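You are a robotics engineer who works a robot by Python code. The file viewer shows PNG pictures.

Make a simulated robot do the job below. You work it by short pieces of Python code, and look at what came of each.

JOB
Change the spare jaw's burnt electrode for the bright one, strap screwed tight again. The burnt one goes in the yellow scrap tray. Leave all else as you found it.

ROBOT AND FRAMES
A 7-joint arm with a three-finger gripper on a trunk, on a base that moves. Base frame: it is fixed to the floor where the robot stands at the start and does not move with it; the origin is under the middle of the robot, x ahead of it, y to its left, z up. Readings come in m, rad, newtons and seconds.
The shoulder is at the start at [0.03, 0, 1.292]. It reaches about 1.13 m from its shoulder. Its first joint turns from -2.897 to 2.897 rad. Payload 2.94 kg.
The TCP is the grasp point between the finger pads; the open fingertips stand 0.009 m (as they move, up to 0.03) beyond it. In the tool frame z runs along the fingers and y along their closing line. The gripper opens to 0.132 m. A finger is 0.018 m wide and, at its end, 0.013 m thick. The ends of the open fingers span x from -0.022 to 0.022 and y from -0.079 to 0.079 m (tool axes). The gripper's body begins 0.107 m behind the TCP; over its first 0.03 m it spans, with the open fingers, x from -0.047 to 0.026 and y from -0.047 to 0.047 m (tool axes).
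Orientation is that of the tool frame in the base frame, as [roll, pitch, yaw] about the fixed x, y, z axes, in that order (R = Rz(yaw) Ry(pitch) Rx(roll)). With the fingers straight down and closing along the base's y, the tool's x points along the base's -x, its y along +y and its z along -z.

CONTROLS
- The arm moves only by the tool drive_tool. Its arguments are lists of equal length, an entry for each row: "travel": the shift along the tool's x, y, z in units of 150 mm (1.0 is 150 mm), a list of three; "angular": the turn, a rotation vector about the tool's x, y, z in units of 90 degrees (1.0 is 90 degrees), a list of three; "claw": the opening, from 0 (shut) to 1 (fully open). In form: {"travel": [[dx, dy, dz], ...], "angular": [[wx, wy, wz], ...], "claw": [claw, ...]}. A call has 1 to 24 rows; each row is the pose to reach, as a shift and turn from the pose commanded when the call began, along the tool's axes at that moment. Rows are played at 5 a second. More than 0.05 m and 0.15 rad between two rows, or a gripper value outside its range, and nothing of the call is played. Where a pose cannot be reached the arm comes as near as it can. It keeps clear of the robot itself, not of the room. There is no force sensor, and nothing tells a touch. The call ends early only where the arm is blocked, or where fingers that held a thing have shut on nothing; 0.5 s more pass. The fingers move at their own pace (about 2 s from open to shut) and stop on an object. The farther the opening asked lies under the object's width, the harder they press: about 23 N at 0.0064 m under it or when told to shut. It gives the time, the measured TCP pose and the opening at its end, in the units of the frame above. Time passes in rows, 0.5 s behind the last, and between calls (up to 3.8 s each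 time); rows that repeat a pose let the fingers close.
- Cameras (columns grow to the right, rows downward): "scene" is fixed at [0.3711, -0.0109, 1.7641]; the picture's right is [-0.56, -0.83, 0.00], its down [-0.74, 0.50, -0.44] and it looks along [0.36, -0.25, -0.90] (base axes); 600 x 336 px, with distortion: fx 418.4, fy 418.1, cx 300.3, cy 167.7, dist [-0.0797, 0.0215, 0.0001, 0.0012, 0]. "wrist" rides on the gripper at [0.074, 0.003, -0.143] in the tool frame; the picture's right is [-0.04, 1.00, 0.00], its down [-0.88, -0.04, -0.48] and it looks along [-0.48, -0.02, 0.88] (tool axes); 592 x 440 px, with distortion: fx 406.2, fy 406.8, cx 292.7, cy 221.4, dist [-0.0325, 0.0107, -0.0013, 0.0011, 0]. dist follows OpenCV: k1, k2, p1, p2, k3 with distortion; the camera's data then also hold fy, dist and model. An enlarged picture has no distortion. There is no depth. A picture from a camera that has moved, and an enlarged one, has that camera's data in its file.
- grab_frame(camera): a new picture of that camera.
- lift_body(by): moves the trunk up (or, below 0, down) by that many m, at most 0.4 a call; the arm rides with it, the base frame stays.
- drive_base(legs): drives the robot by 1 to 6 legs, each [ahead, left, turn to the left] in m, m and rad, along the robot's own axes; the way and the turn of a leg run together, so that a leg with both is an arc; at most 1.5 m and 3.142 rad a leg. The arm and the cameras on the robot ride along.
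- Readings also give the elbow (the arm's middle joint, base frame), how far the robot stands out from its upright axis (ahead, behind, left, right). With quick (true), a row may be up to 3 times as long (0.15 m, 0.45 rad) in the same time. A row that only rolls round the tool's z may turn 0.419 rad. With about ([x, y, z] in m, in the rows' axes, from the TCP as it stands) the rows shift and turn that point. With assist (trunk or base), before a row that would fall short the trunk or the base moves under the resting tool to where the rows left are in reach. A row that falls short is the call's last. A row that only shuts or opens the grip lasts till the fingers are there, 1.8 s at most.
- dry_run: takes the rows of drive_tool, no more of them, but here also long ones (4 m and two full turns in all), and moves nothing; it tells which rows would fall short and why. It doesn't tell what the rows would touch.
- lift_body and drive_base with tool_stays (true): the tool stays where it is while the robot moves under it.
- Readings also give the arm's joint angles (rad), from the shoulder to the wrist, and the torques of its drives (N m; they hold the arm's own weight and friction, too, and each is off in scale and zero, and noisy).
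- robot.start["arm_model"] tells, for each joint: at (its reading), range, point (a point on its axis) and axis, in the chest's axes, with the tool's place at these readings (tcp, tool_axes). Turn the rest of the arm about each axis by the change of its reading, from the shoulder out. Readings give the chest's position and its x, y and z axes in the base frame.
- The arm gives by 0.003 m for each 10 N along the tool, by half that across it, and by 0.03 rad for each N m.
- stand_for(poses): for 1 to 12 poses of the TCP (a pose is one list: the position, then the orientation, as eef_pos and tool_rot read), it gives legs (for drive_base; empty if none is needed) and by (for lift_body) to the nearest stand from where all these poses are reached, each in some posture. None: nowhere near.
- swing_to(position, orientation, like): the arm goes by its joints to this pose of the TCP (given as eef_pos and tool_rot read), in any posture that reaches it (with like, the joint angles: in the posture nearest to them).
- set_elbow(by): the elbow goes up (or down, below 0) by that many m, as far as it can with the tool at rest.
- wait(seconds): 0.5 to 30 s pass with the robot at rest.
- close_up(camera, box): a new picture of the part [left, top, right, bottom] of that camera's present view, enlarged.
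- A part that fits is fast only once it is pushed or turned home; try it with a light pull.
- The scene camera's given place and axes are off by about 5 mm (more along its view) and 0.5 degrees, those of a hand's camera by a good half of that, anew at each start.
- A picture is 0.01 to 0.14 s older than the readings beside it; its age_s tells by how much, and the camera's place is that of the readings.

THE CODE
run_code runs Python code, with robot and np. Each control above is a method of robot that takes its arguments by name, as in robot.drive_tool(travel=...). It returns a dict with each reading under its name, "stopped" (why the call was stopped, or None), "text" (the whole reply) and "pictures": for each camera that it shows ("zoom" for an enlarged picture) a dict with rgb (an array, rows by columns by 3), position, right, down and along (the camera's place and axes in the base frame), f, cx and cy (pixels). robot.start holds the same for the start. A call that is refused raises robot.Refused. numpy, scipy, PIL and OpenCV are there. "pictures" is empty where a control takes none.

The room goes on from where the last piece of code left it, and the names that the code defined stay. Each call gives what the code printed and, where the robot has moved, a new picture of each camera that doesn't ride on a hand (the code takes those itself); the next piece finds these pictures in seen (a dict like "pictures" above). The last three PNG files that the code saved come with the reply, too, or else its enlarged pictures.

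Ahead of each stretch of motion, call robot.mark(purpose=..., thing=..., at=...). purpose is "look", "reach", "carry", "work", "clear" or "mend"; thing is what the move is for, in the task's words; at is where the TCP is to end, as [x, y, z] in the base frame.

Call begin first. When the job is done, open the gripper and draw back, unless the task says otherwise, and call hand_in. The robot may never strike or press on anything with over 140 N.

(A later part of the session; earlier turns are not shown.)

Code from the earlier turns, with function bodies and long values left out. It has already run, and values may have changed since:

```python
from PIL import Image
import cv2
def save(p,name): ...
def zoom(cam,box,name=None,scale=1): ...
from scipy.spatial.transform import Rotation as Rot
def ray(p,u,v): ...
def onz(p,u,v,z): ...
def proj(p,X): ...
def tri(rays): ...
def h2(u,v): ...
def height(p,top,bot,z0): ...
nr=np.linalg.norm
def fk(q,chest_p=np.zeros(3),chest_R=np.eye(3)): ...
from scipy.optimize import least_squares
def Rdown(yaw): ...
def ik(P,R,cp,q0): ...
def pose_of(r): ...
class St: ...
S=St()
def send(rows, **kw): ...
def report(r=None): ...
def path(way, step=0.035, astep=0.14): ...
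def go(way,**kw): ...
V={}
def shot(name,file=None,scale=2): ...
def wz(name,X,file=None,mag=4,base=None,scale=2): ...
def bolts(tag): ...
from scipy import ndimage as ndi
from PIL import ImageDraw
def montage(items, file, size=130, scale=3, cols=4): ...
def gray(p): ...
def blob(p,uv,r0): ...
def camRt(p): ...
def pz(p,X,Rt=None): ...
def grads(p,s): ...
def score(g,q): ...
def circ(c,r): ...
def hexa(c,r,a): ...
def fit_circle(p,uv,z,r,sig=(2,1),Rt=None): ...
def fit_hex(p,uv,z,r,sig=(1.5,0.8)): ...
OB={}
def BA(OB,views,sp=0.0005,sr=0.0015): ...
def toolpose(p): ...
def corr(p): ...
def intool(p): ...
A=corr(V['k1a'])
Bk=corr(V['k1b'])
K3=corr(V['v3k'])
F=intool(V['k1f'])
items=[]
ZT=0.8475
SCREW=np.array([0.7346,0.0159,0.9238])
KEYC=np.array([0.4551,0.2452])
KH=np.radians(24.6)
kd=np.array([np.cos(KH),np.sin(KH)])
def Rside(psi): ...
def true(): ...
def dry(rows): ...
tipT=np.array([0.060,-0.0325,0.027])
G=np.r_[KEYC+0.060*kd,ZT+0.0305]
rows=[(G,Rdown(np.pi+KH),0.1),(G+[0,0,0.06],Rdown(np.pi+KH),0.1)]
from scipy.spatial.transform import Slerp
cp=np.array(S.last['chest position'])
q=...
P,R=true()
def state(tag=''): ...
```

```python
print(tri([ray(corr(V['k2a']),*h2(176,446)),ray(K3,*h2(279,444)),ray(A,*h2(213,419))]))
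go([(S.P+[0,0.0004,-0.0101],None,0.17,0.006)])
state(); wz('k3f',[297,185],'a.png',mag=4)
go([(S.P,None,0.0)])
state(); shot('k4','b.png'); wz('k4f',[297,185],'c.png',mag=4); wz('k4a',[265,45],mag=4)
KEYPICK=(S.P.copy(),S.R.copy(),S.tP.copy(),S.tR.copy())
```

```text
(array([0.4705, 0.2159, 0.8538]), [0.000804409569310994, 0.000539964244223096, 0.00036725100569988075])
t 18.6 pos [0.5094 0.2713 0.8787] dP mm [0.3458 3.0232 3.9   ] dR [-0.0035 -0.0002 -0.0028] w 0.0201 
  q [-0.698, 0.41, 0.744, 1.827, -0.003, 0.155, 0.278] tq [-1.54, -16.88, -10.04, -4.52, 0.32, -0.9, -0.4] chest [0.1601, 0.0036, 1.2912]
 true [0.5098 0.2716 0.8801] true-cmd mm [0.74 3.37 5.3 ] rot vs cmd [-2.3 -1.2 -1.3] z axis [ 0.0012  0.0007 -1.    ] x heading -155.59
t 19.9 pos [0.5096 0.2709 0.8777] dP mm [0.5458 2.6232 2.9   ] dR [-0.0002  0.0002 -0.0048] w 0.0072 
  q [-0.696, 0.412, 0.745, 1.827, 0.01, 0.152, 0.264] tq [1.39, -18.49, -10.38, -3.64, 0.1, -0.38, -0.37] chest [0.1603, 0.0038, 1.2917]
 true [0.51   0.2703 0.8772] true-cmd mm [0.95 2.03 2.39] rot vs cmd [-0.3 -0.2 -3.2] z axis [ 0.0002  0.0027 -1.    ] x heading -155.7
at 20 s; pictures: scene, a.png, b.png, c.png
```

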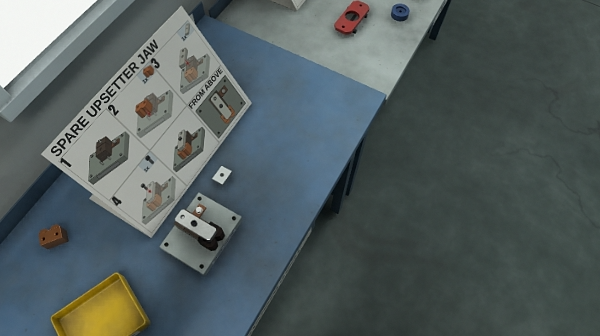

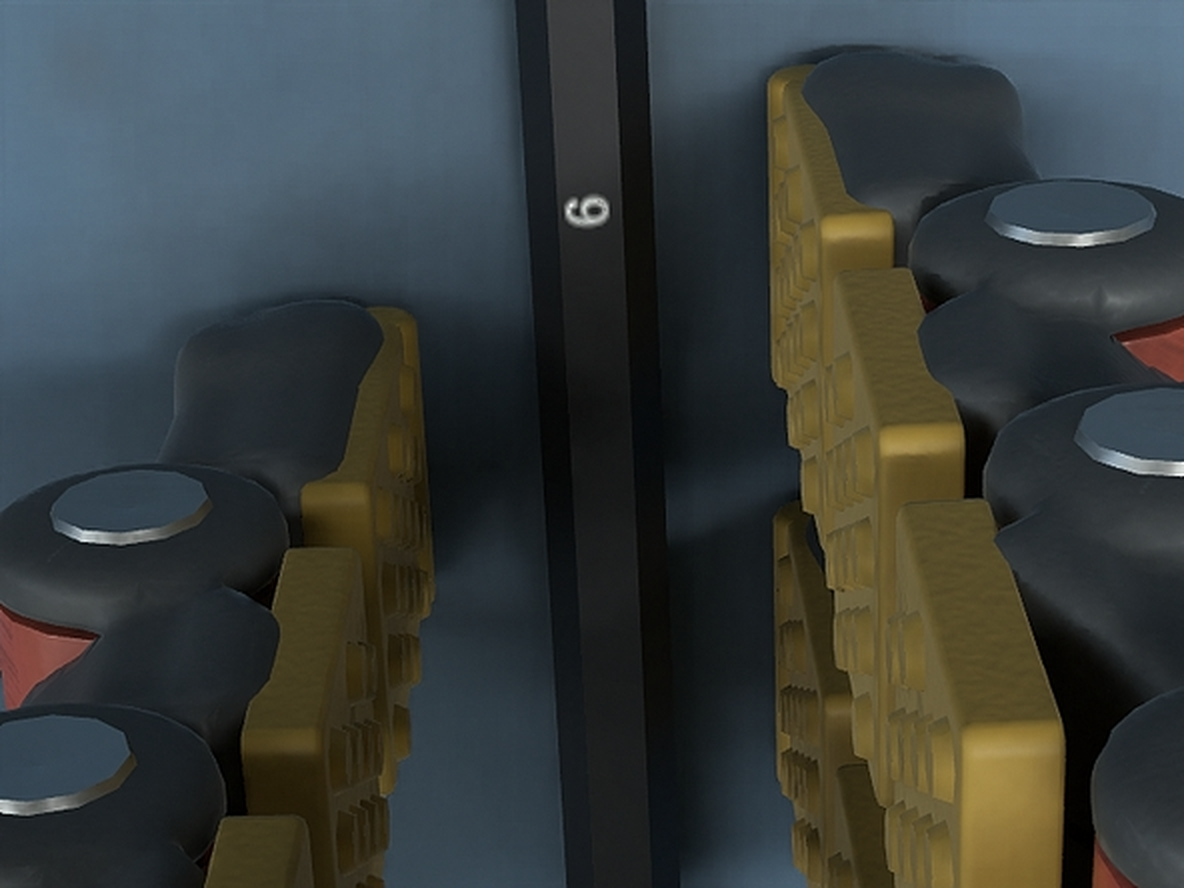

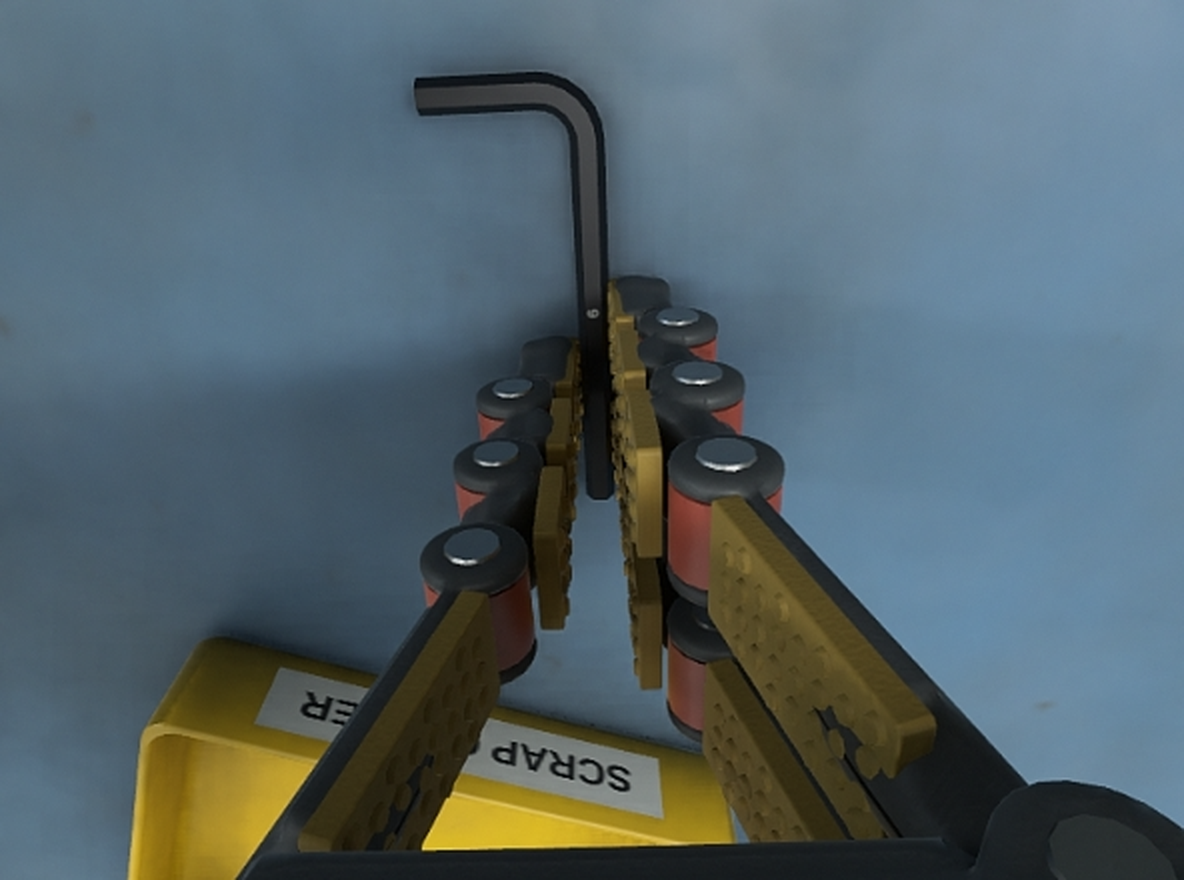

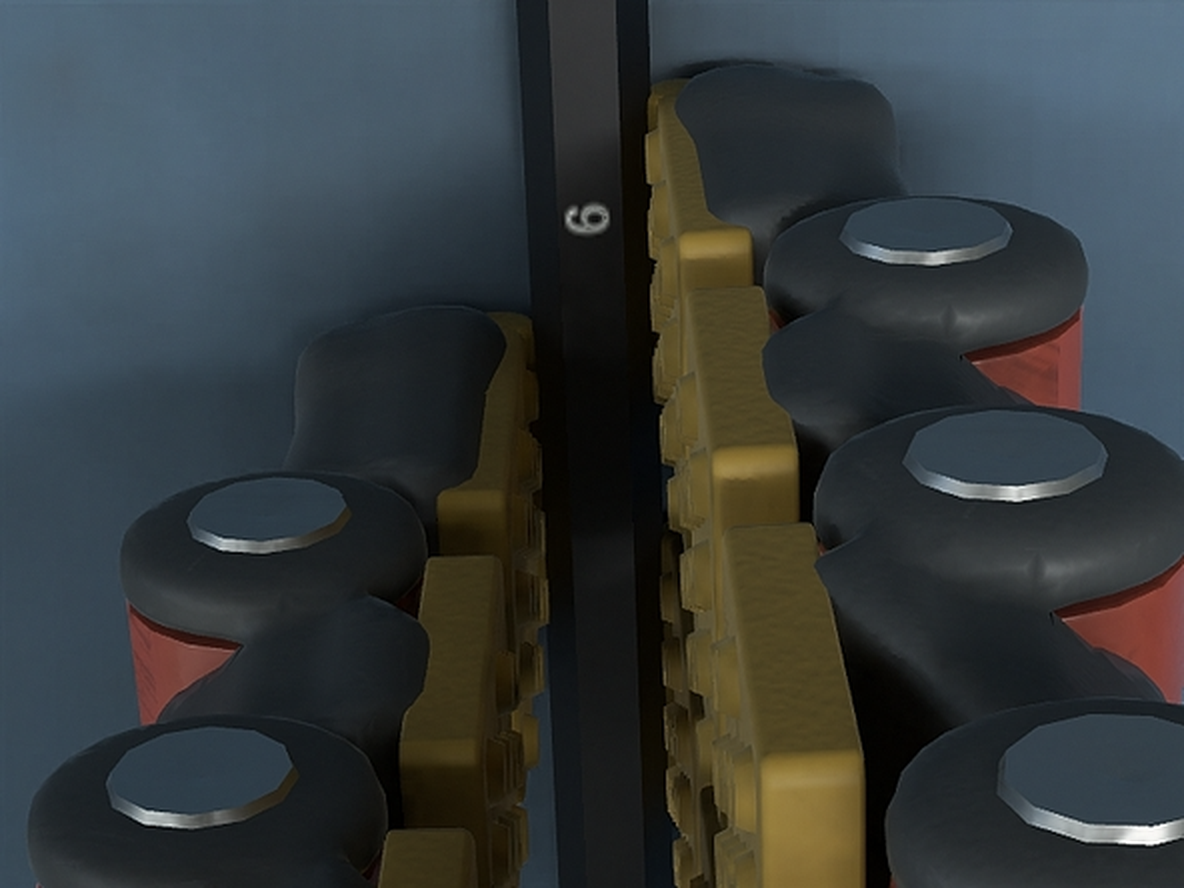

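```python
R56=Rside(np.radians(55.8))
robot.mark(purpose='carry',thing='hex key',at=(SCREW-R56@tipT).tolist())
go([(S.P+[0,0,0.012],None,0.0,0.012),(S.P+[0.012,-0.012,0.065],None,0.0,0.03)])
state(); shot('k5','a.png'); wz('k5f',[297,185],'b.png',mag=4); wz('k5a',[265,45],'c.png',mag=4)
```

```text
t 21.0 pos [0.5207 0.2577 0.9405] dP mm [-0.3542  1.4232  0.7   ] dR [-0.0025  0.0003 -0.0028] w 0.0072 
  q [-0.656, 0.279, 0.689, 1.906, 0.003, 0.264, 0.229] tq [-0.22, -18.76, -12.8, -5.27, 0.18, -0.18, -0.39] chest [0.1604, 0.0039, 1.2915]
 true [0.5228 0.2592 0.9412] true-cmd mm [1.71 2.94 1.39] rot vs cmd [-3.   0.1 -3.3] z axis [-0.0001  0.     -1.    ] x heading -155.7
at 21 s; pictures: scene, a.png, b.png, c.png
```

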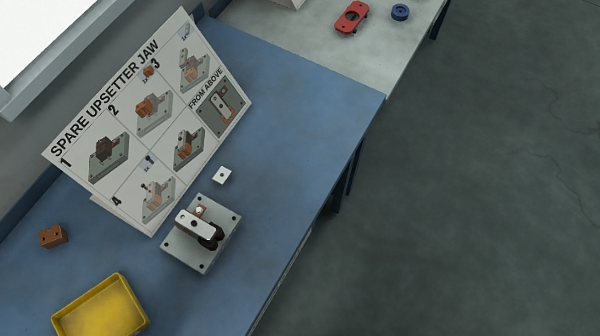

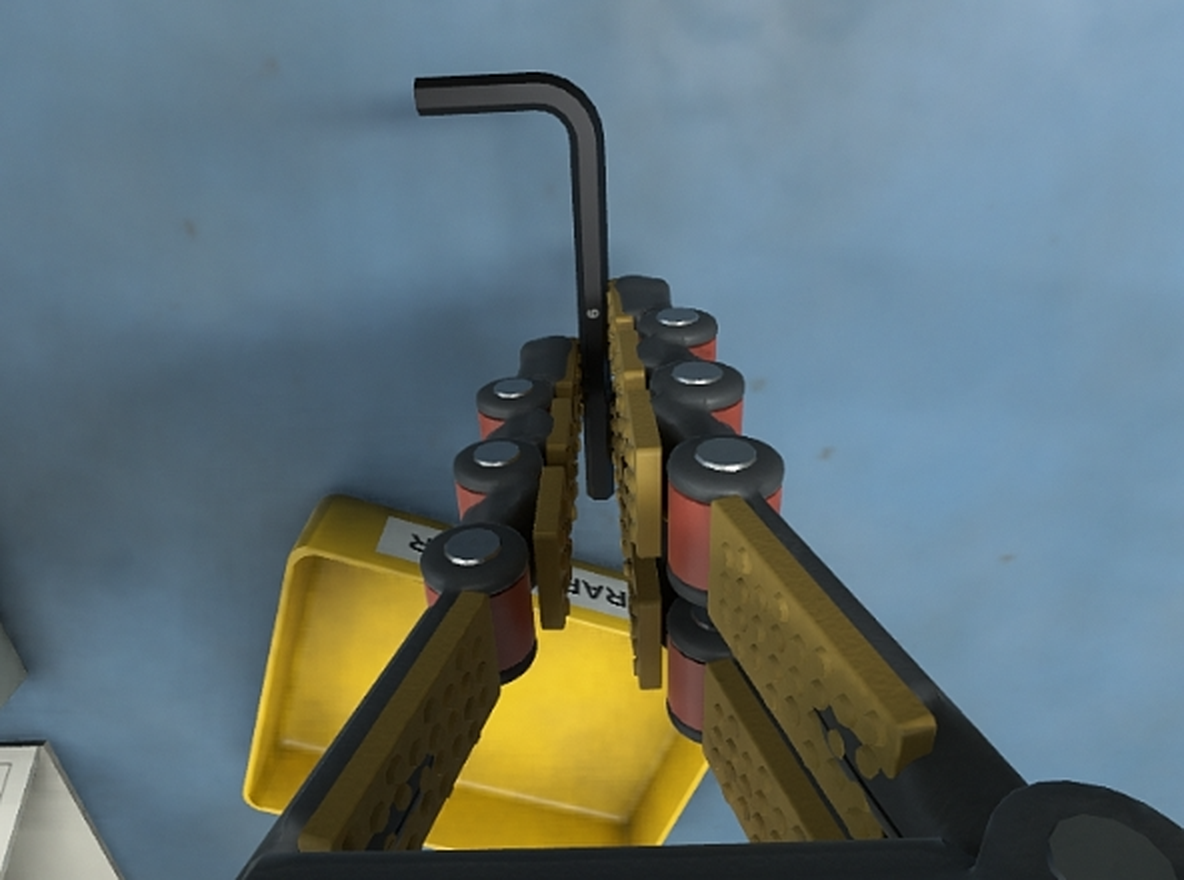

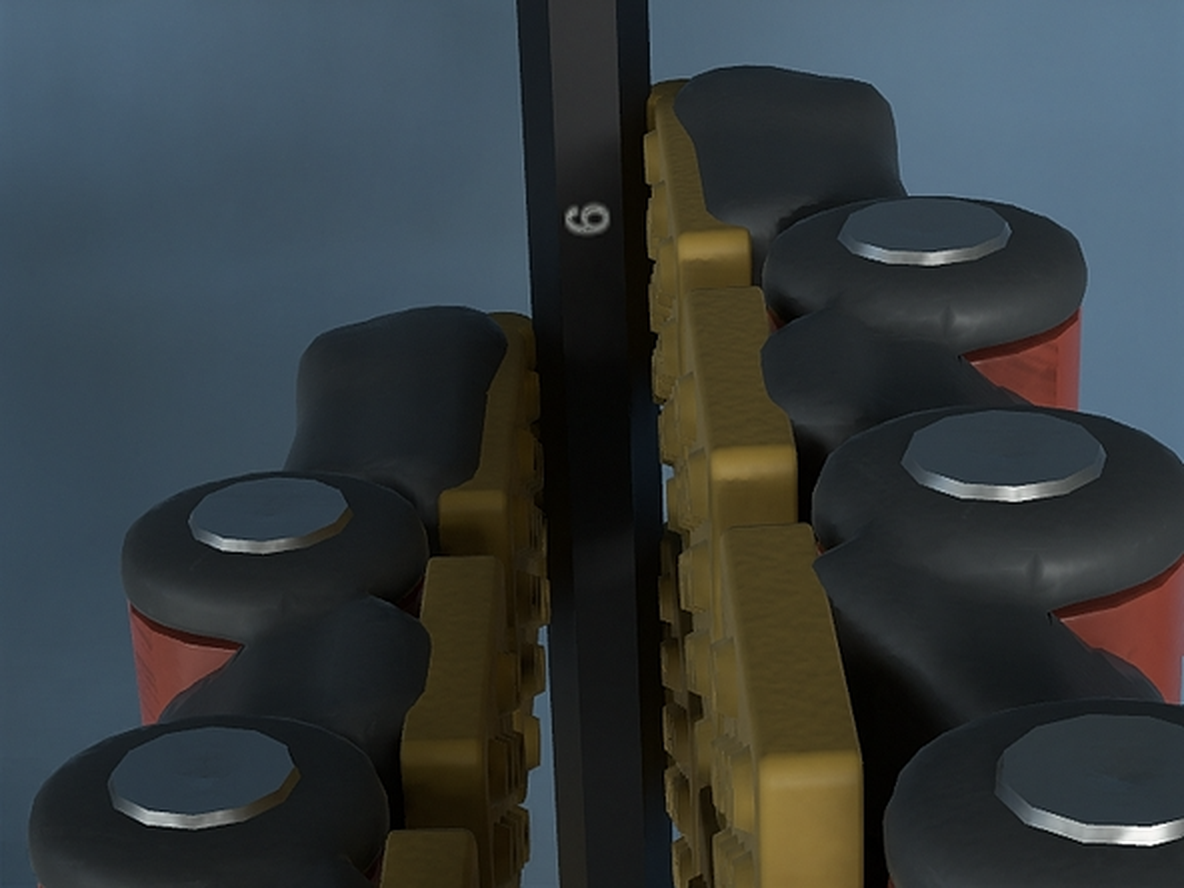

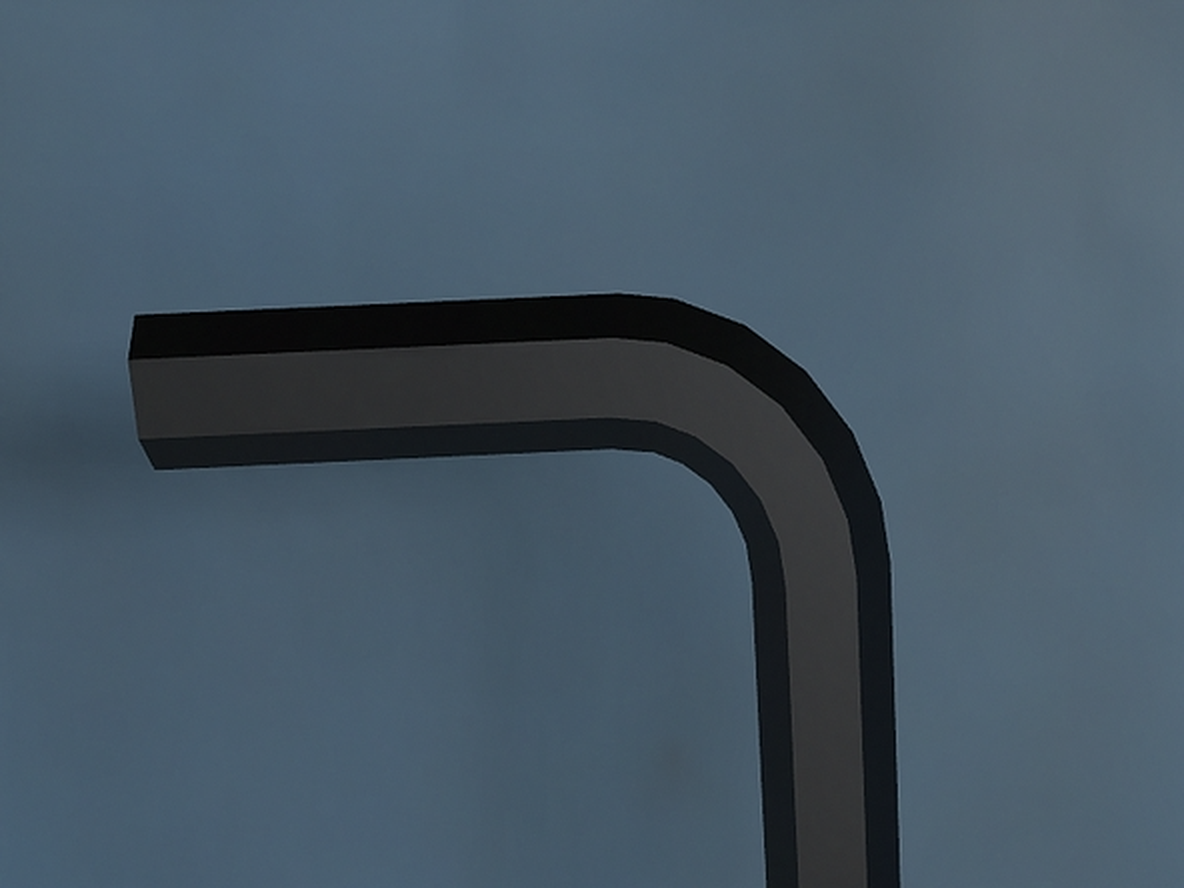

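```python
F=intool(V['k5a'])
a1,a2=onz(F,*h2(134,316),0.0267),onz(F,*h2(155,470),0.0267); tipT=(a1+a2)/2; print(tipT,nr(a1-a2))
def line6(P1,R1,c1=None,arc=0.0,step=0.035,astep=0.12,P0=None,R0=None,c0=None):
    P0=S.P.copy() if P0 is None else P0; R0=S.R.copy() if R0 is None else R0; c0=S.claw if c0 is None else c0; c1=c0 if c1 is None else c1
    rv=Rot.from_matrix(R1@R0.T).as_rotvec(); n=int(max(1,np.ceil(nr(P1-P0)/step-1e-9),np.ceil(nr(rv)/astep-1e-9)))
    return [(P0+(P1-P0)*s+[0,0,arc*np.sin(np.pi*s)],Rot.from_rotvec(rv*s).as_matrix()@R0,c0+(c1-c0)*s) for s in np.linspace(0,1,n+1)[1:]]
KEYUP=(S.P.copy(),S.R.copy())
send(line6(SCREW+[0,0,0.025]-R56@tipT-np.array([0,0.001,0.002]),R56,arc=0.025)); report(); state()
shot('i1','a.png'); wz('i1z',SCREW+[0,0,0.012],'b.png',mag=3)
V['sc_i1']=zoom('scene',[145,190,245,246],'c.png',2)
```

```text
[ 0.0612 -0.0331  0.0267] 0.006963150667979151
t 25.2 pos [ 0.7708 -0.0401  0.982 ] dP mm [0.5934 1.4805 2.0712] dR [-0.0016 -0.0038  0.0013] w 0.0072 
  q [0.545, 0.599, 1.342, 0.846, 1.62, 1.555, -1.225] tq [0.41, -23.71, -12.61, -5.91, 0.95, 1.89, -0.34] chest [0.1618, -0.0019, 1.2921]
 true [ 0.7714 -0.0414  0.9808] true-cmd mm [1.18 0.18 0.91] rot vs cmd [-3.  -4.1 -1.2] z axis [ 0.5631  0.8264 -0.0002] x heading 145.73
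at 25 s; pictures: scene, a.png, b.png, c.png
```

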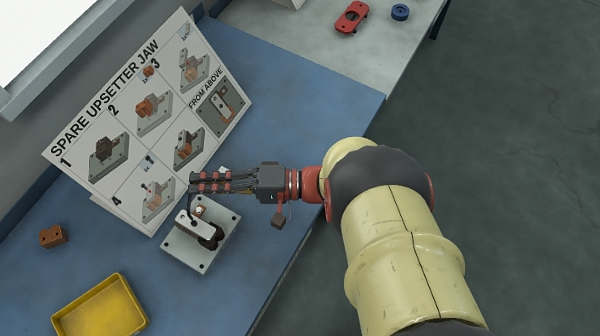

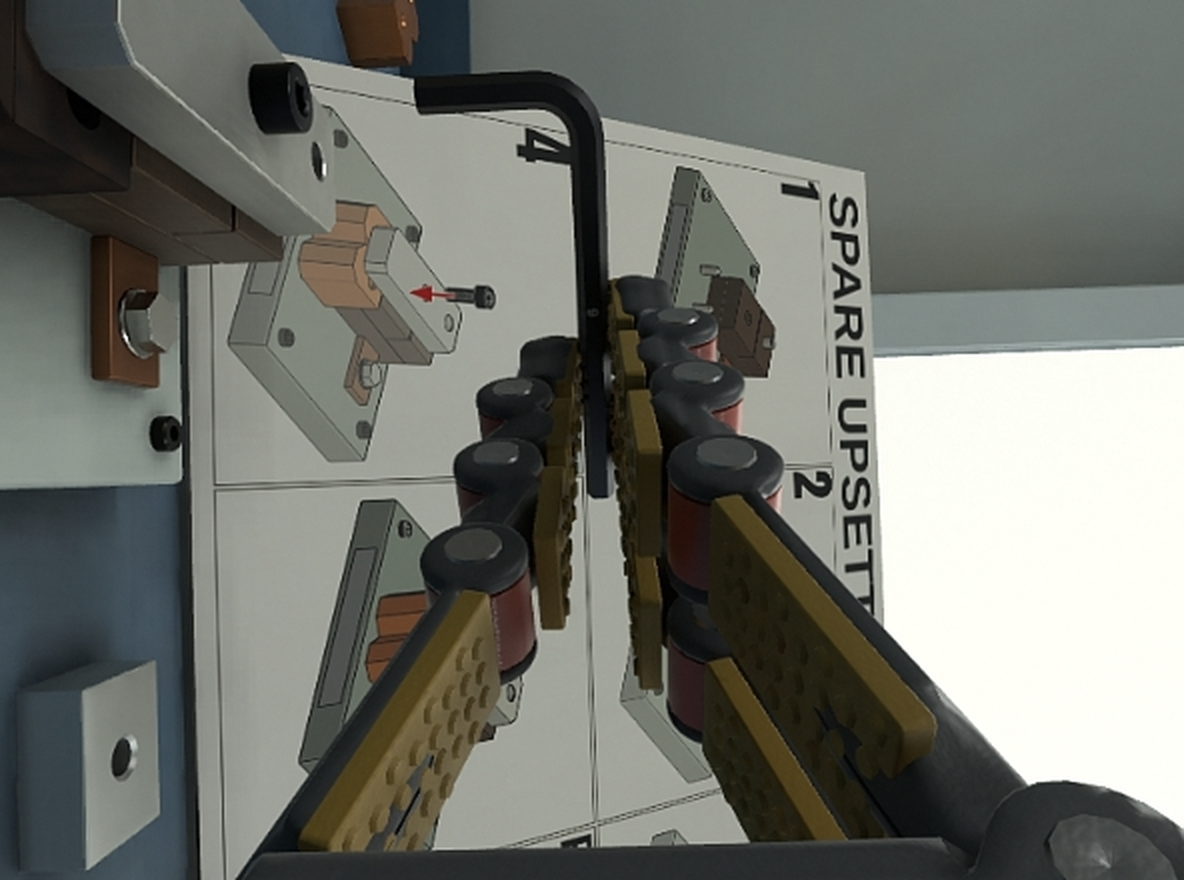

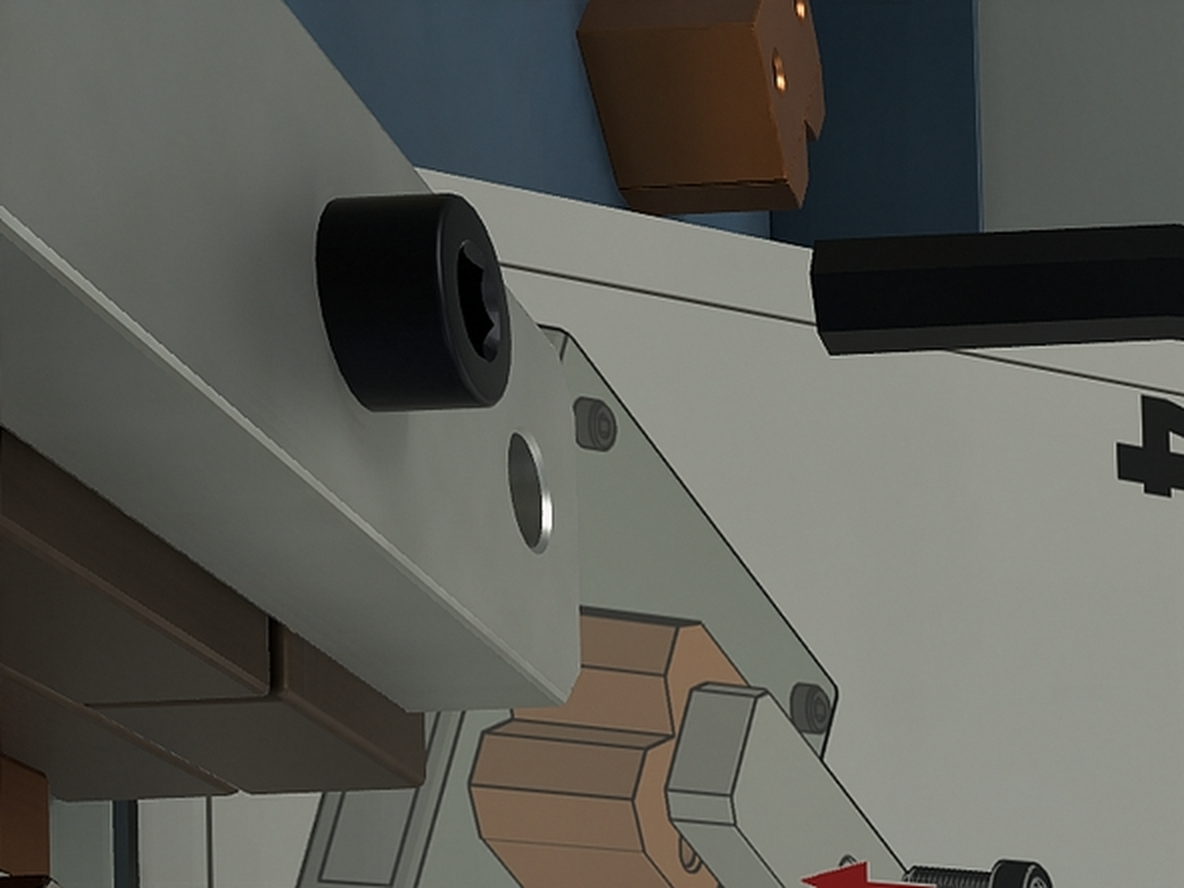

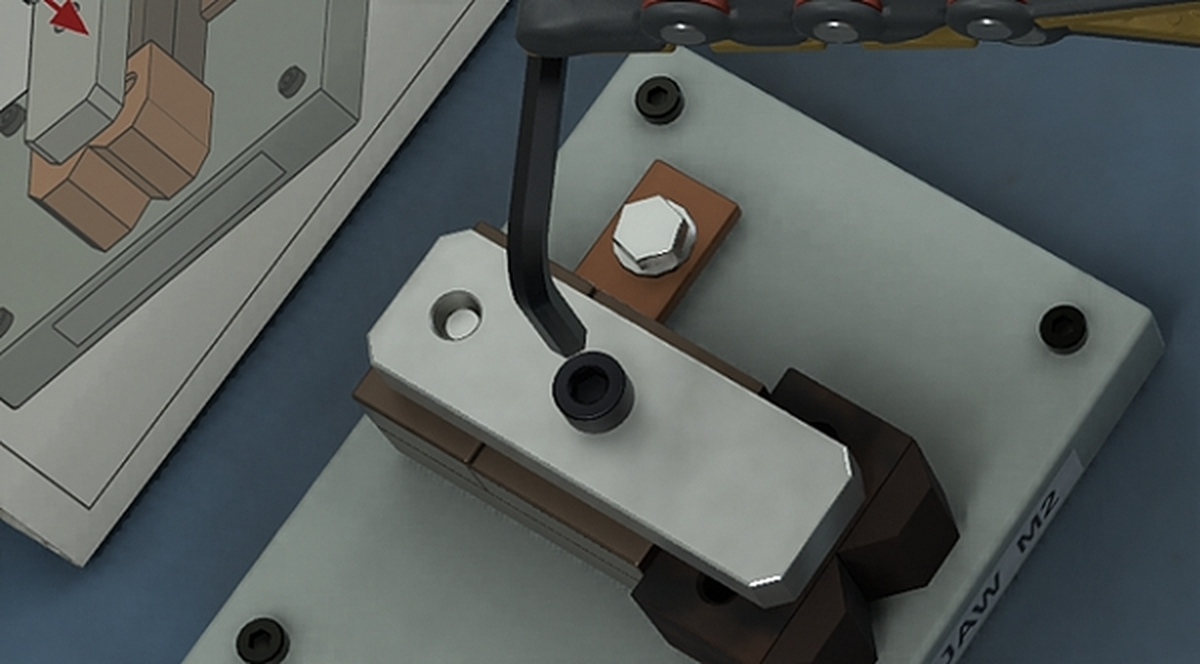

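```python
wz('i1s',[143,49],mag=6); wz('i1h',[62,379],mag=6); wz('i1BR',[85,216],mag=6); wz('i1o',[160,80],mag=6); wz('i1k',[240,48],mag=6); wz('i1e',[190,20],mag=6)
items=[]
def uvfrom(pa,uva,pb):
    o,d=ray(pa,*uva); return pz(pb,o+d*0.2)[0]
for n,k,uv,z,r in [('i1s','screw',uvfrom(V['i1z'],h2(474,300),V['i1s']),0.9236,0.0065),('i1h','holder',uvfrom(V['i1'],h2(124,757),V['i1h']),0.8631,0.0053),('i1o','shole',uvfrom(V['i1z'],h2(530,492),V['i1o']),0.9159,0.0047),('i1BR','BR',uvfrom(V['i1'],h2(173,433),V['i1BR']),0.8733,0.0044)]:
    q=corr(V[n]); uv,X,r=fit_circle(q,uv,z,r,sig=(1.5,0.8)); OB[(n,k)]=uv; print(n,k,X,r); items.append((q,uv,n))
montage(items,'a.png',size=240,scale=2,cols=2)
```

```text
i1s screw [0.7369 0.0177 0.9236] 0.006472157413905312
i1h holder [ 0.8308 -0.0939  0.8631] 0.005398693145816262
i1o shole [0.7656 0.0312 0.9159] 0.004859266095355015
i1BR BR [ 0.8026 -0.0207  0.8733] 0.004509228718001105
at 25 s; pictures: a.png
```

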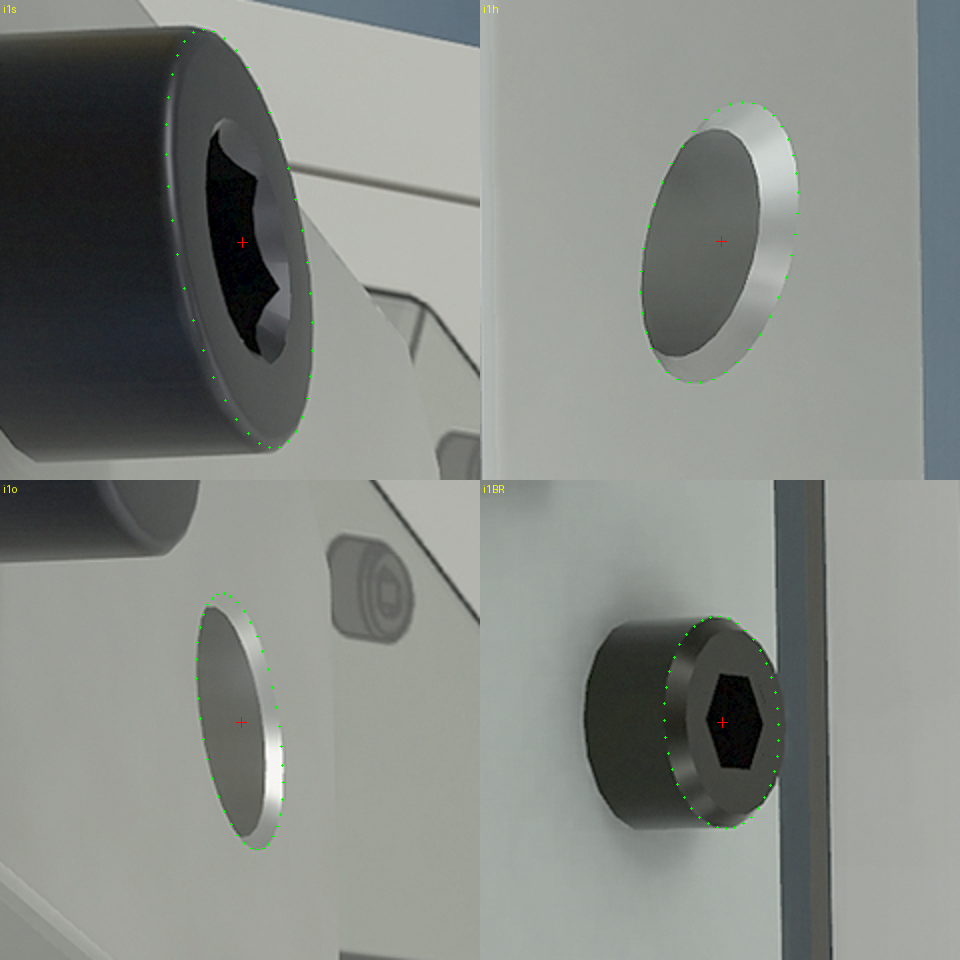

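```python
OB[('i1BR','BR')]=OB[('i1BR','BR')]+np.array([6.1,0])
q=corr(V['k1BL']); uv,X,r,a=fit_hex(q,uvfrom(V['k1'],h2(33,695),V['k1BL']),0.8733,0.0023); print(X,r,a); montage([(q,uv,'k1BL')],'b.png',size=150,scale=3,cols=1)
he,sc,dv,XF=BA(OB,['v1','v2','v3','i1'],0.0003,0.0008)
print(nr(XF['FL']-XF['BL']),nr(XF['FR']-XF['BR']),nr(XF['FL']-XF['FR']),nr(XF['BL']-XF['BR']), nr((XF['screw']-XF['shole'])[:2]))
montage([(V['sc_i1'],h2(565,345),'sc')],'a.png',size=110,scale=8,cols=1)
```

```text
[0.7461 0.0908 0.8733] 0.0022385750321350767 48.613930118529375
cost 13.962608167814867 px rms 0.18512696915000526
he [ 1.9288 -2.1918 -2.5667  4.1741  1.6393  0.392 ] sd [0.4516 0.4226 0.5952 0.8769 0.9775 1.8615] 
sc [ 1.6651 -1.1701  0.7892  2.8815  0.6479  6.3959]
v1 [ 0.0623 -0.136   0.2239 -0.1701 -0.1482  0.0644]
v2 [ 0.1636  0.0207 -0.3984  0.2843 -0.174   0.0401]
v3 [-0.0717  0.1014  0.1267  0.0376 -0.0261  0.0122]
i1 [-0.1584  0.0168  0.0459 -0.0318  0.158  -0.0903]
{'BL': array([0.7467, 0.0921, 0.8733]), 'BR': array([ 0.8016, -0.0215,  0.8733]), 'FL': array([0.6604, 0.0505, 0.8733]), 'FR': array([ 0.7153, -0.0632,  0.8733]), 'holder': array([ 0.8287, -0.0953,  0.8633]), 'screw': array([0.7347, 0.0162, 0.9235]), 'shole': array([0.7639, 0.0302, 0.9157])} [0.2083 0.2936 0.5231]
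0.09581474336533155 0.09587461878770964 0.12626093412322553 0.12617607894872054 0.03237481445366837
at 25 s; pictures: b.png, a.png
```

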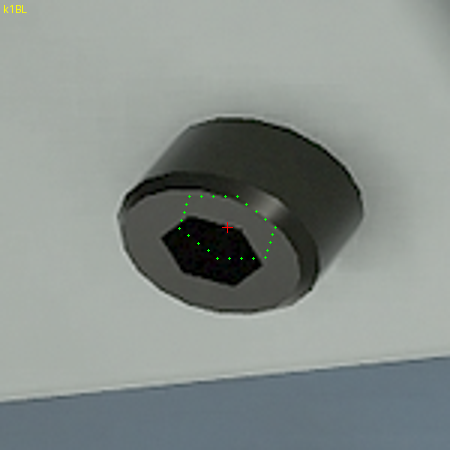

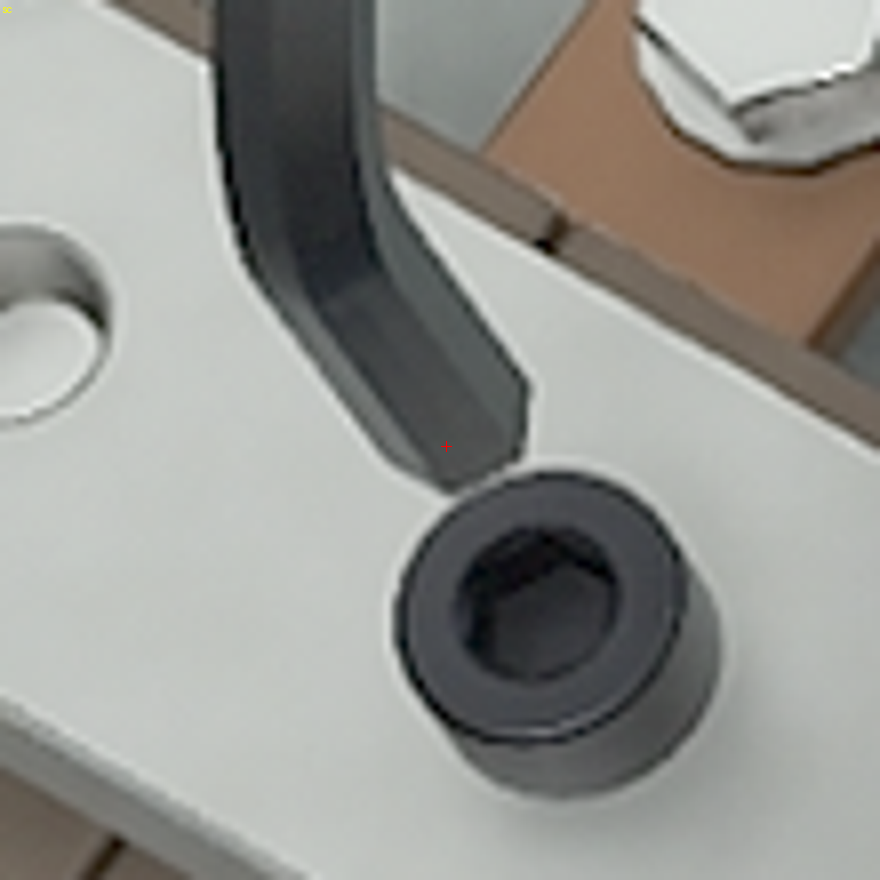

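```python
OB[('k1BL','BL')]=uv+np.array([-5.0,7.3])
he,sc,dv,XF=BA(OB,['v1','v2','v3','i1','k1'],0.0003,0.0008)
print(nr(XF['FL']-XF['BL']),nr(XF['FL']-XF['FR']))
HE=he.copy(); SC=sc.copy(); SCREW=XF['screw']+[0,0,0.0002]
JH=np.arctan2(*((XF['BL']+XF['BR']-XF['FL']-XF['FR'])[1::-1])); print('jaw heading',np.degrees(JH))
def edge(p,q,n,rng,pol):
    if '_G' not in p: p['_G']=ndi.gaussian_filter(gray(p),0.6)
    rr=np.arange(-rng,rng+1e-6,0.1); Q=q[:,None,:]+rr[None,:,None]*n[:,None,:]
    t=np.c_[-n[:,1],n[:,0]][:,None,:]
    pr=sum(ndi.map_coordinates(p['_G'],[(Q+k*t)[...,1],(Q+k*t)[...,0]],order=1,mode='nearest') for k in (-1,0,1))/3
    g=ndi.gaussian_filter1d(pr,7,axis=1,order=1,mode='nearest')*10
    pol=np.broadcast_to(pol,(len(q),))[:,None]
    g=np.where(pol==0,np.abs(g),g*pol); i=g.argmax(1); H,W=p['_G'].shape
    ok=(i>0)&(i<len(rr)-1)&(q[:,0]>3)&(q[:,1]>3)&(q[:,0]<W-4)&(q[:,1]<H-4)
    return q+rr[i][:,None]*n,g.max(1)*ok
def sil(p,R,t,ringA,ringB,ends=(False,False),ns=14):
    # outline of a convex prism: samples (object frame) and outward normals (picture)
    X=np.vstack([ringA,ringB]); uv=pz(p,X@R.T+t); h=cv2.convexHull(uv.astype(np.float32),returnPoints=False).ravel(); m=len(ringA); c=uv.mean(0); P=[];N=[]
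    for a,b in zip(h,np.roll(h,-1)):
        if a<m and b<m and not ends[0]: continue
        if a>=m and b>=m and not ends[1]: continue
        d=uv[b]-uv[a]; L=nr(d)
        if L<1e-3: continue
        n=np.array([d[1],-d[0]])/L; n*=np.sign(n@(uv[a]-c)); k=int(min(ns*3,max(1,L/3)))
        for s in (np.arange(k)+.5)/k: P.append(X[a]+(X[b]-X[a])*s); N.append(n)
    return np.array(P).reshape(-1,3),np.array(N).reshape(-1,2)
def cat(*L): return np.vstack([l[0] for l in L]),np.vstack([l[1] for l in L])
def track(views,R,t,sig_t=0.003,sig_r=0.02,rngs=(12,6,3,2),thr=3,pol=1,verbose=True):
    # views: list of (picture, model(p,R,t))
    x=np.zeros(6); R0,t0=R.copy(),np.array(t,float); sg=np.r_[np.broadcast_to(sig_t,3),np.broadcast_to(sig_r,3)]
    pose=lambda x:(Rot.from_rotvec(x[3:]).as_matrix()@R0,t0+x[:3])
    for rng in rngs:
        R,t=pose(x); M=[]
        for p,model in views:
            P,N=model(p,R,t); q=pz(p,P@R.T+t); e,s=edge(p,q,N,rng,pol); k=s>thr; M.append((p,P[k],N[k],e[k])); p['_pts']=q[k]
        def f(x):
            R,t=pose(x); r=np.concatenate([((pz(p,P@R.T+t)-e)*N).sum(1)/0.5 for p,P,N,e in M])
            return np.r_[np.sign(r)*np.sqrt(np.log1p(r*r)) if rng<5 else np.sign(r)*np.sqrt(2*(np.sqrt(1+r*r)-1)),x/sg]
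        s=least_squares(f,x,x_scale=sg); x=s.x
    R,t=pose(x)
    for p,P,N,e in M:
        p['_pts']=pz(p,P@R.T+t); r=((p['_pts']-e)*N).sum(1)
        if verbose: print('   n',len(r),'med|r| %.2f mean %.2f'%(np.median(np.abs(r)),np.median(r)) if len(r) else '')
    return R,t
A6=np.arange(6)*np.pi/3; RK=0.003464; LS=0.033
def ringz(z,r=RK,A=A6,c=(0,0)): return np.c_[c[0]+r*np.cos(A),c[1]+r*np.sin(A),0*A+z]
def ringx(x): return np.c_[0*A6+x,RK*np.sin(A6),LS+RK*np.cos(A6)]
def keymodel(z0=0.0,xmax=0.036,tip=True):
    return lambda p,R,t: cat(sil(p,R,t,ringz(z0),ringz(0.0215),(tip,False)),sil(p,R,t,ringx(0.012),ringx(xmax)))
A48=np.arange(48)*np.pi/24
def headmodel(p,R,t): return sil(p,R,t,ringz(-0.008,0.0065,A48),ringz(-0.0002,0.0065,A48),(True,True))
def overlay(p,file,scale=2,gam=0.6):
    im=Image.fromarray((255*(p['rgb']/255.)**gam).astype(np.uint8)); im=im.resize((im.width*scale,im.height*scale),Image.LANCZOS); d=ImageDraw.Draw(im)
    for q in p.get('_pts',[]):
        x,y=(q+.5)*scale; d.ellipse([x-1,y-1,x+1,y+1],fill=(0,255,0))
    im.save(file)
Rkt=np.array([[-1,0,0],[0,0,1],[0,1,0.]]).T   # key axes in the tool frame
F=intool(V['k5a']); tp=(onz(F,*h2(134,316),0.025)+onz(F,*h2(155,470),0.025))/2
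for LS in (0.0325,0.033,0.0335):
    R,t=track([(F,keymodel())],Rkt,tp,sig_r=0.003); print(LS,t,Rot.from_matrix(R@Rkt.T).as_rotvec())
LS=0.033
q=corr(V['i1s']); R,t=track([(q,headmodel)],np.eye(3),SCREW,sig_r=1e-4); print('head by size',(t-SCREW)*1e3); overlay(q,'a.png'); overlay(F,'b.png')
q=corr(V['sc_i1']); R,t=track([(q,headmodel)],np.eye(3),SCREW,sig_t=[3e-3,3e-3,1e-5],sig_r=1e-4,rngs=(3,2)); print('head scene',(t-SCREW)*1e3); print(fit_circle(q,pz(q,SCREW)[0],SCREW[2],0.0037,sig=(1,0.7)),SCREW)
```

```text
cost 20.73256217563274 px rms 0.1961660357101274
he [ 1.1103 -1.6989 -1.4413  4.1266  2.0682  1.8491] sd [0.3201 0.3577 0.3943 0.8753 0.9233 1.3579] 
sc [ 5.3857 -0.9042 -4.9976  2.2078  1.4504  7.4922]
v1 [ 0.3576 -0.2595  0.0578 -0.3498 -0.3383  0.0325]
v2 [ 0.0548 -0.1214 -0.3363  0.1911  0.0061 -0.02  ]
v3 [ 0.0598  0.1963  0.332   0.1284 -0.1554  0.0201]
i1 [-0.3904  0.1006  0.1306 -0.0548  0.1601 -0.1351]
k1 [-0.0952  0.0863 -0.1715  0.2601  0.3454  0.0295]
{'BL': array([0.7469, 0.0911, 0.8746]), 'BR': array([ 0.8011, -0.0216,  0.8746]), 'FL': array([0.6612, 0.0501, 0.8746]), 'FR': array([ 0.7155, -0.0628,  0.8746]), 'holder': array([ 0.8279, -0.0947,  0.8646]), 'screw': array([0.7349, 0.0159, 0.9245]), 'shole': array([0.7638, 0.0297, 0.9167])} [0.1999 0.2249 0.3368]
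0.09499757506804656 0.12520528469877393
jaw heading 25.63651941880669
   n 154 med|r| 0.10 mean -0.10
0.0325 [ 0.0615 -0.0327  0.0248] [ 0.0001 -0.0011  0.004 ]
   n 154 med|r| 0.39 mean -0.39
0.033 [ 0.0614 -0.0332  0.0268] [-0.     -0.0029  0.0075]
   n 155 med|r| 0.33 mean -0.29
0.0335 [ 0.0612 -0.0336  0.0292] [ 0.0001 -0.0022  0.006 ]
   n 212 med|r| 0.34 mean 0.09
head by size [ 0.1167 -0.5045  0.0445]
   n 52 med|r| 0.09 mean 0.00
head scene [-0.0006 -0.03   -0.    ]
(array([293.6979, 192.051 ]), array([0.7349, 0.0158, 0.9247]), np.float64(0.003728336236741395)) [0.7349 0.0159 0.9247]
at 25 s; pictures: a.png, b.png
```

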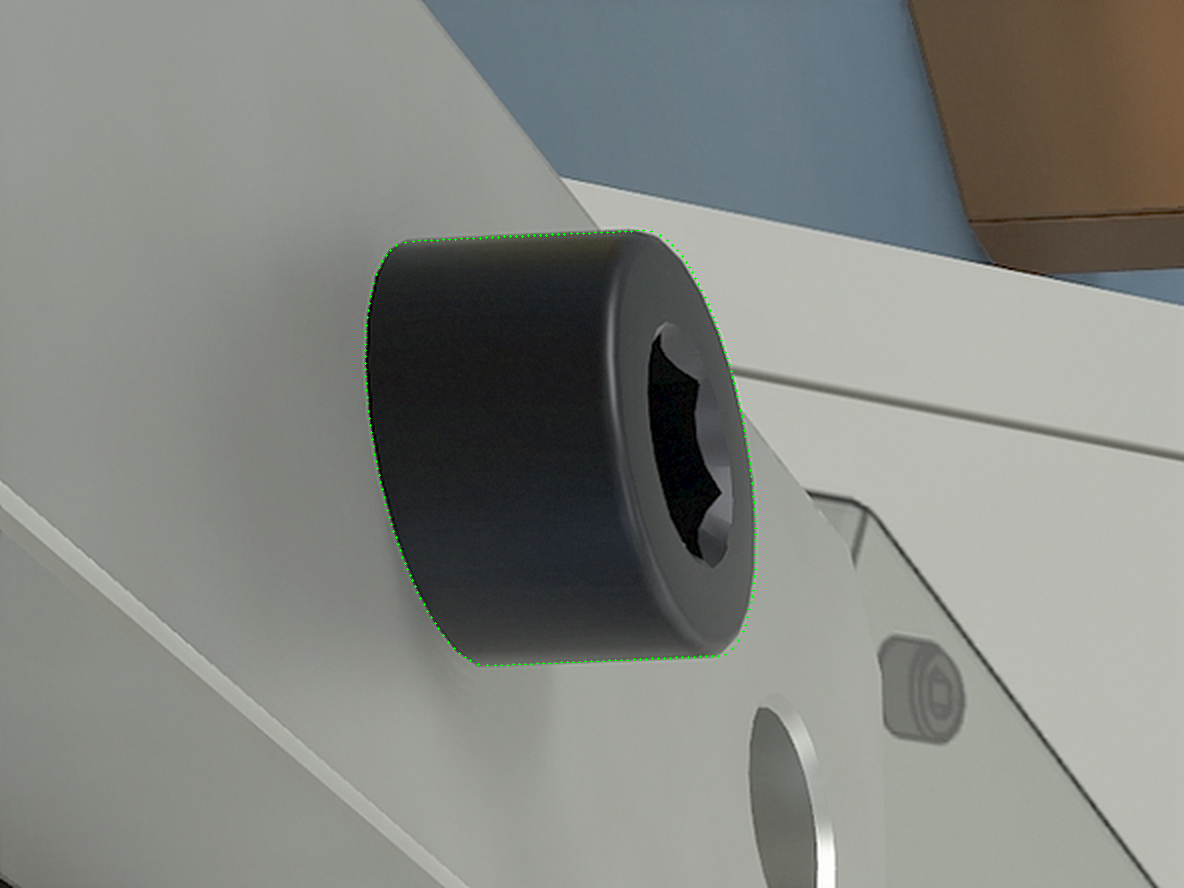

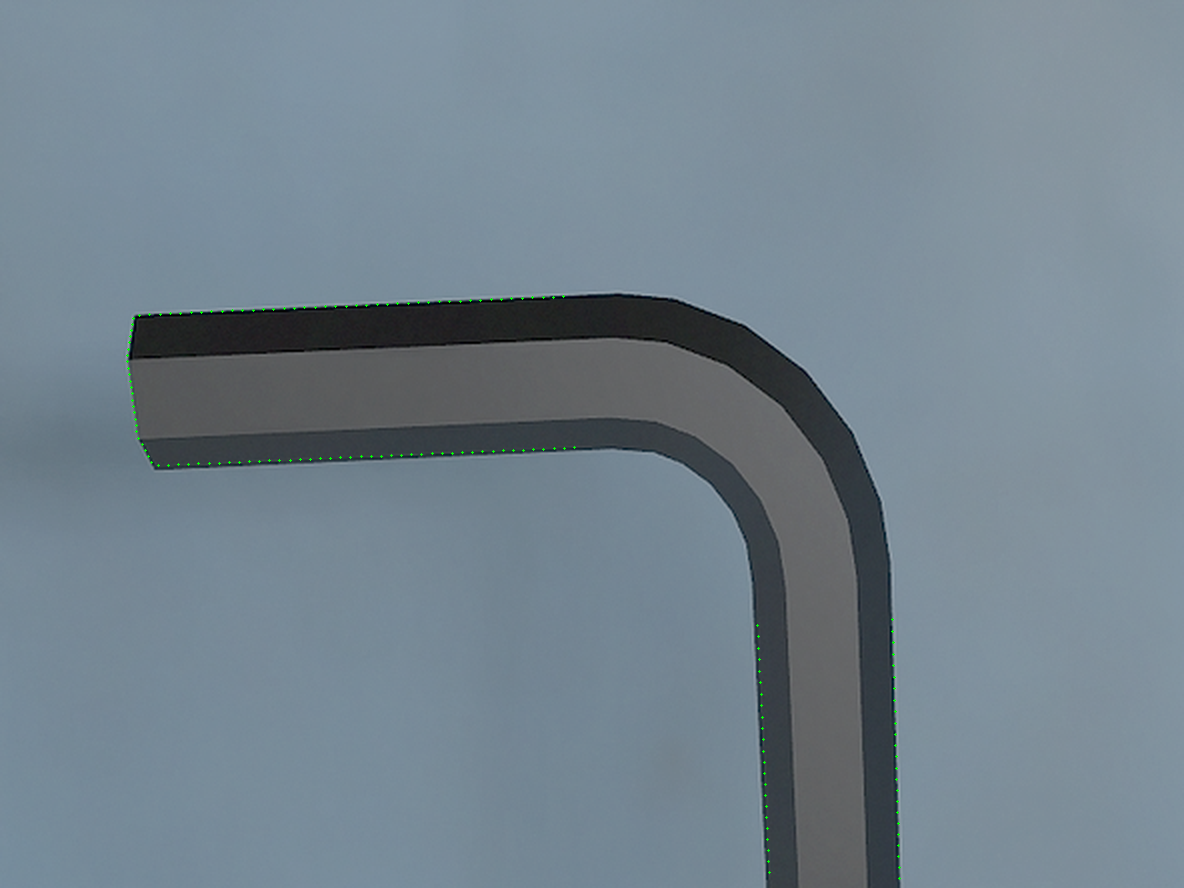

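```python
LS=0.0325; tipT=np.array([0.0615,-0.0327,0.0248]); ZT=0.8486
def headmodel(p,R,t): return cat(sil(p,R,t,ringz(-0.008,0.0065,A48),ringz(-0.0006,0.0065,A48),(True,False)),[a[-0:] for a in topmodel(p,R,t)])
def topmodel(p,R,t):
    P,N=sil(p,R,t,ringz(-0.0005,0.0065,A48),ringz(-0.00005,0.0062,A48),(False,True)); return P,N
S.tipT=tipT.copy(); S.Rkt=Rkt.copy(); NK=[0]
def keyoff(z0=0.0,show=True,dz=0.0,sig_r=0.01):
    NK[0]+=1; n='key%d'%NK[0]; top=SCREW+[0,0,dz]
    w=robot.grab_frame(camera='wrist')['pictures']['wrist']; P,Rt=toolpose(w); S.tP,S.tR=P,Rt
    a=corr(wz(n+'s',proj(corr(w),top+[0,0,0.003])[0],mag=6,base=w)); b=corr(wz(n+'k',[262,60],mag=3.5,base=w))
    V['sc_'+n]=zoom('scene',[145,190,245,246]); c=corr(V['sc_'+n])
    R,t=track([(a,headmodel)],np.eye(3),top,sig_t=0.0005,sig_r=1e-4,verbose=False); sh=top-t
    a['position']=a['position']+sh; b['position']=b['position']+sh; hp=a['_pts']
    t0=P+sh+Rt@S.tipT; h=t0[2]-top[2]
    zs=max(0,0.016-h); zw=max(0,0.002-h)
    R,t=track([(a,keymodel(zw,tip=h>0.0008)),(b,keymodel(zw,tip=h>0.0015)),(c,keymodel(min(zs,0.019),tip=zs==0))],Rt@S.Rkt,t0,sig_r=sig_r,rngs=(8,4,2,1.5),verbose=show)
    S.kR,S.kt=R,t; S.tipT=Rt.T@(t-P-sh); S.Rkt=Rt.T@R
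    print('tip-screw mm',((t-top)*1e3).round(2),'axis',R[:,2].round(4),'arm heading %.2f'%np.degrees(np.arctan2(R[1,0],R[0,0])),'| in hand',(S.tipT*1e3).round(2),(Rot.from_matrix(S.Rkt@Rkt.T).as_rotvec()*1e3).round(1),'| cam shift',(sh*1e3).round(2),'true-cmd',((P-S.P)*1e3).round(2),(Rot.from_matrix(Rt@S.R.T).as_rotvec()*1e3).round(1))
    if show:
        a['_pts']=np.vstack([a['_pts'],hp]); overlay(a,'a.png'); montage([(c,pz(c,top+[0,0,0.02])[0],'scene')],'b.png',size=220,scale=4,cols=1)
    return t-top
d=keyoff()
```

```text
n 25 med|r| 0.00 mean 0.00
   n 171 med|r| 0.10 mean -0.10
   n 68 med|r| 0.10 mean -0.00
tip-screw mm [-0.75 -1.97 23.21] axis [0.0024 0.0069 1.    ] arm heading -34.00 | in hand [ 61.68 -32.79  24.93] [6.8 4.8 3.1] | cam shift [-0.47  0.1   0.17] true-cmd [1.18 0.18 0.91] [-3.  -4.1 -1.2]
at 25 s; pictures: a.png, b.png
```

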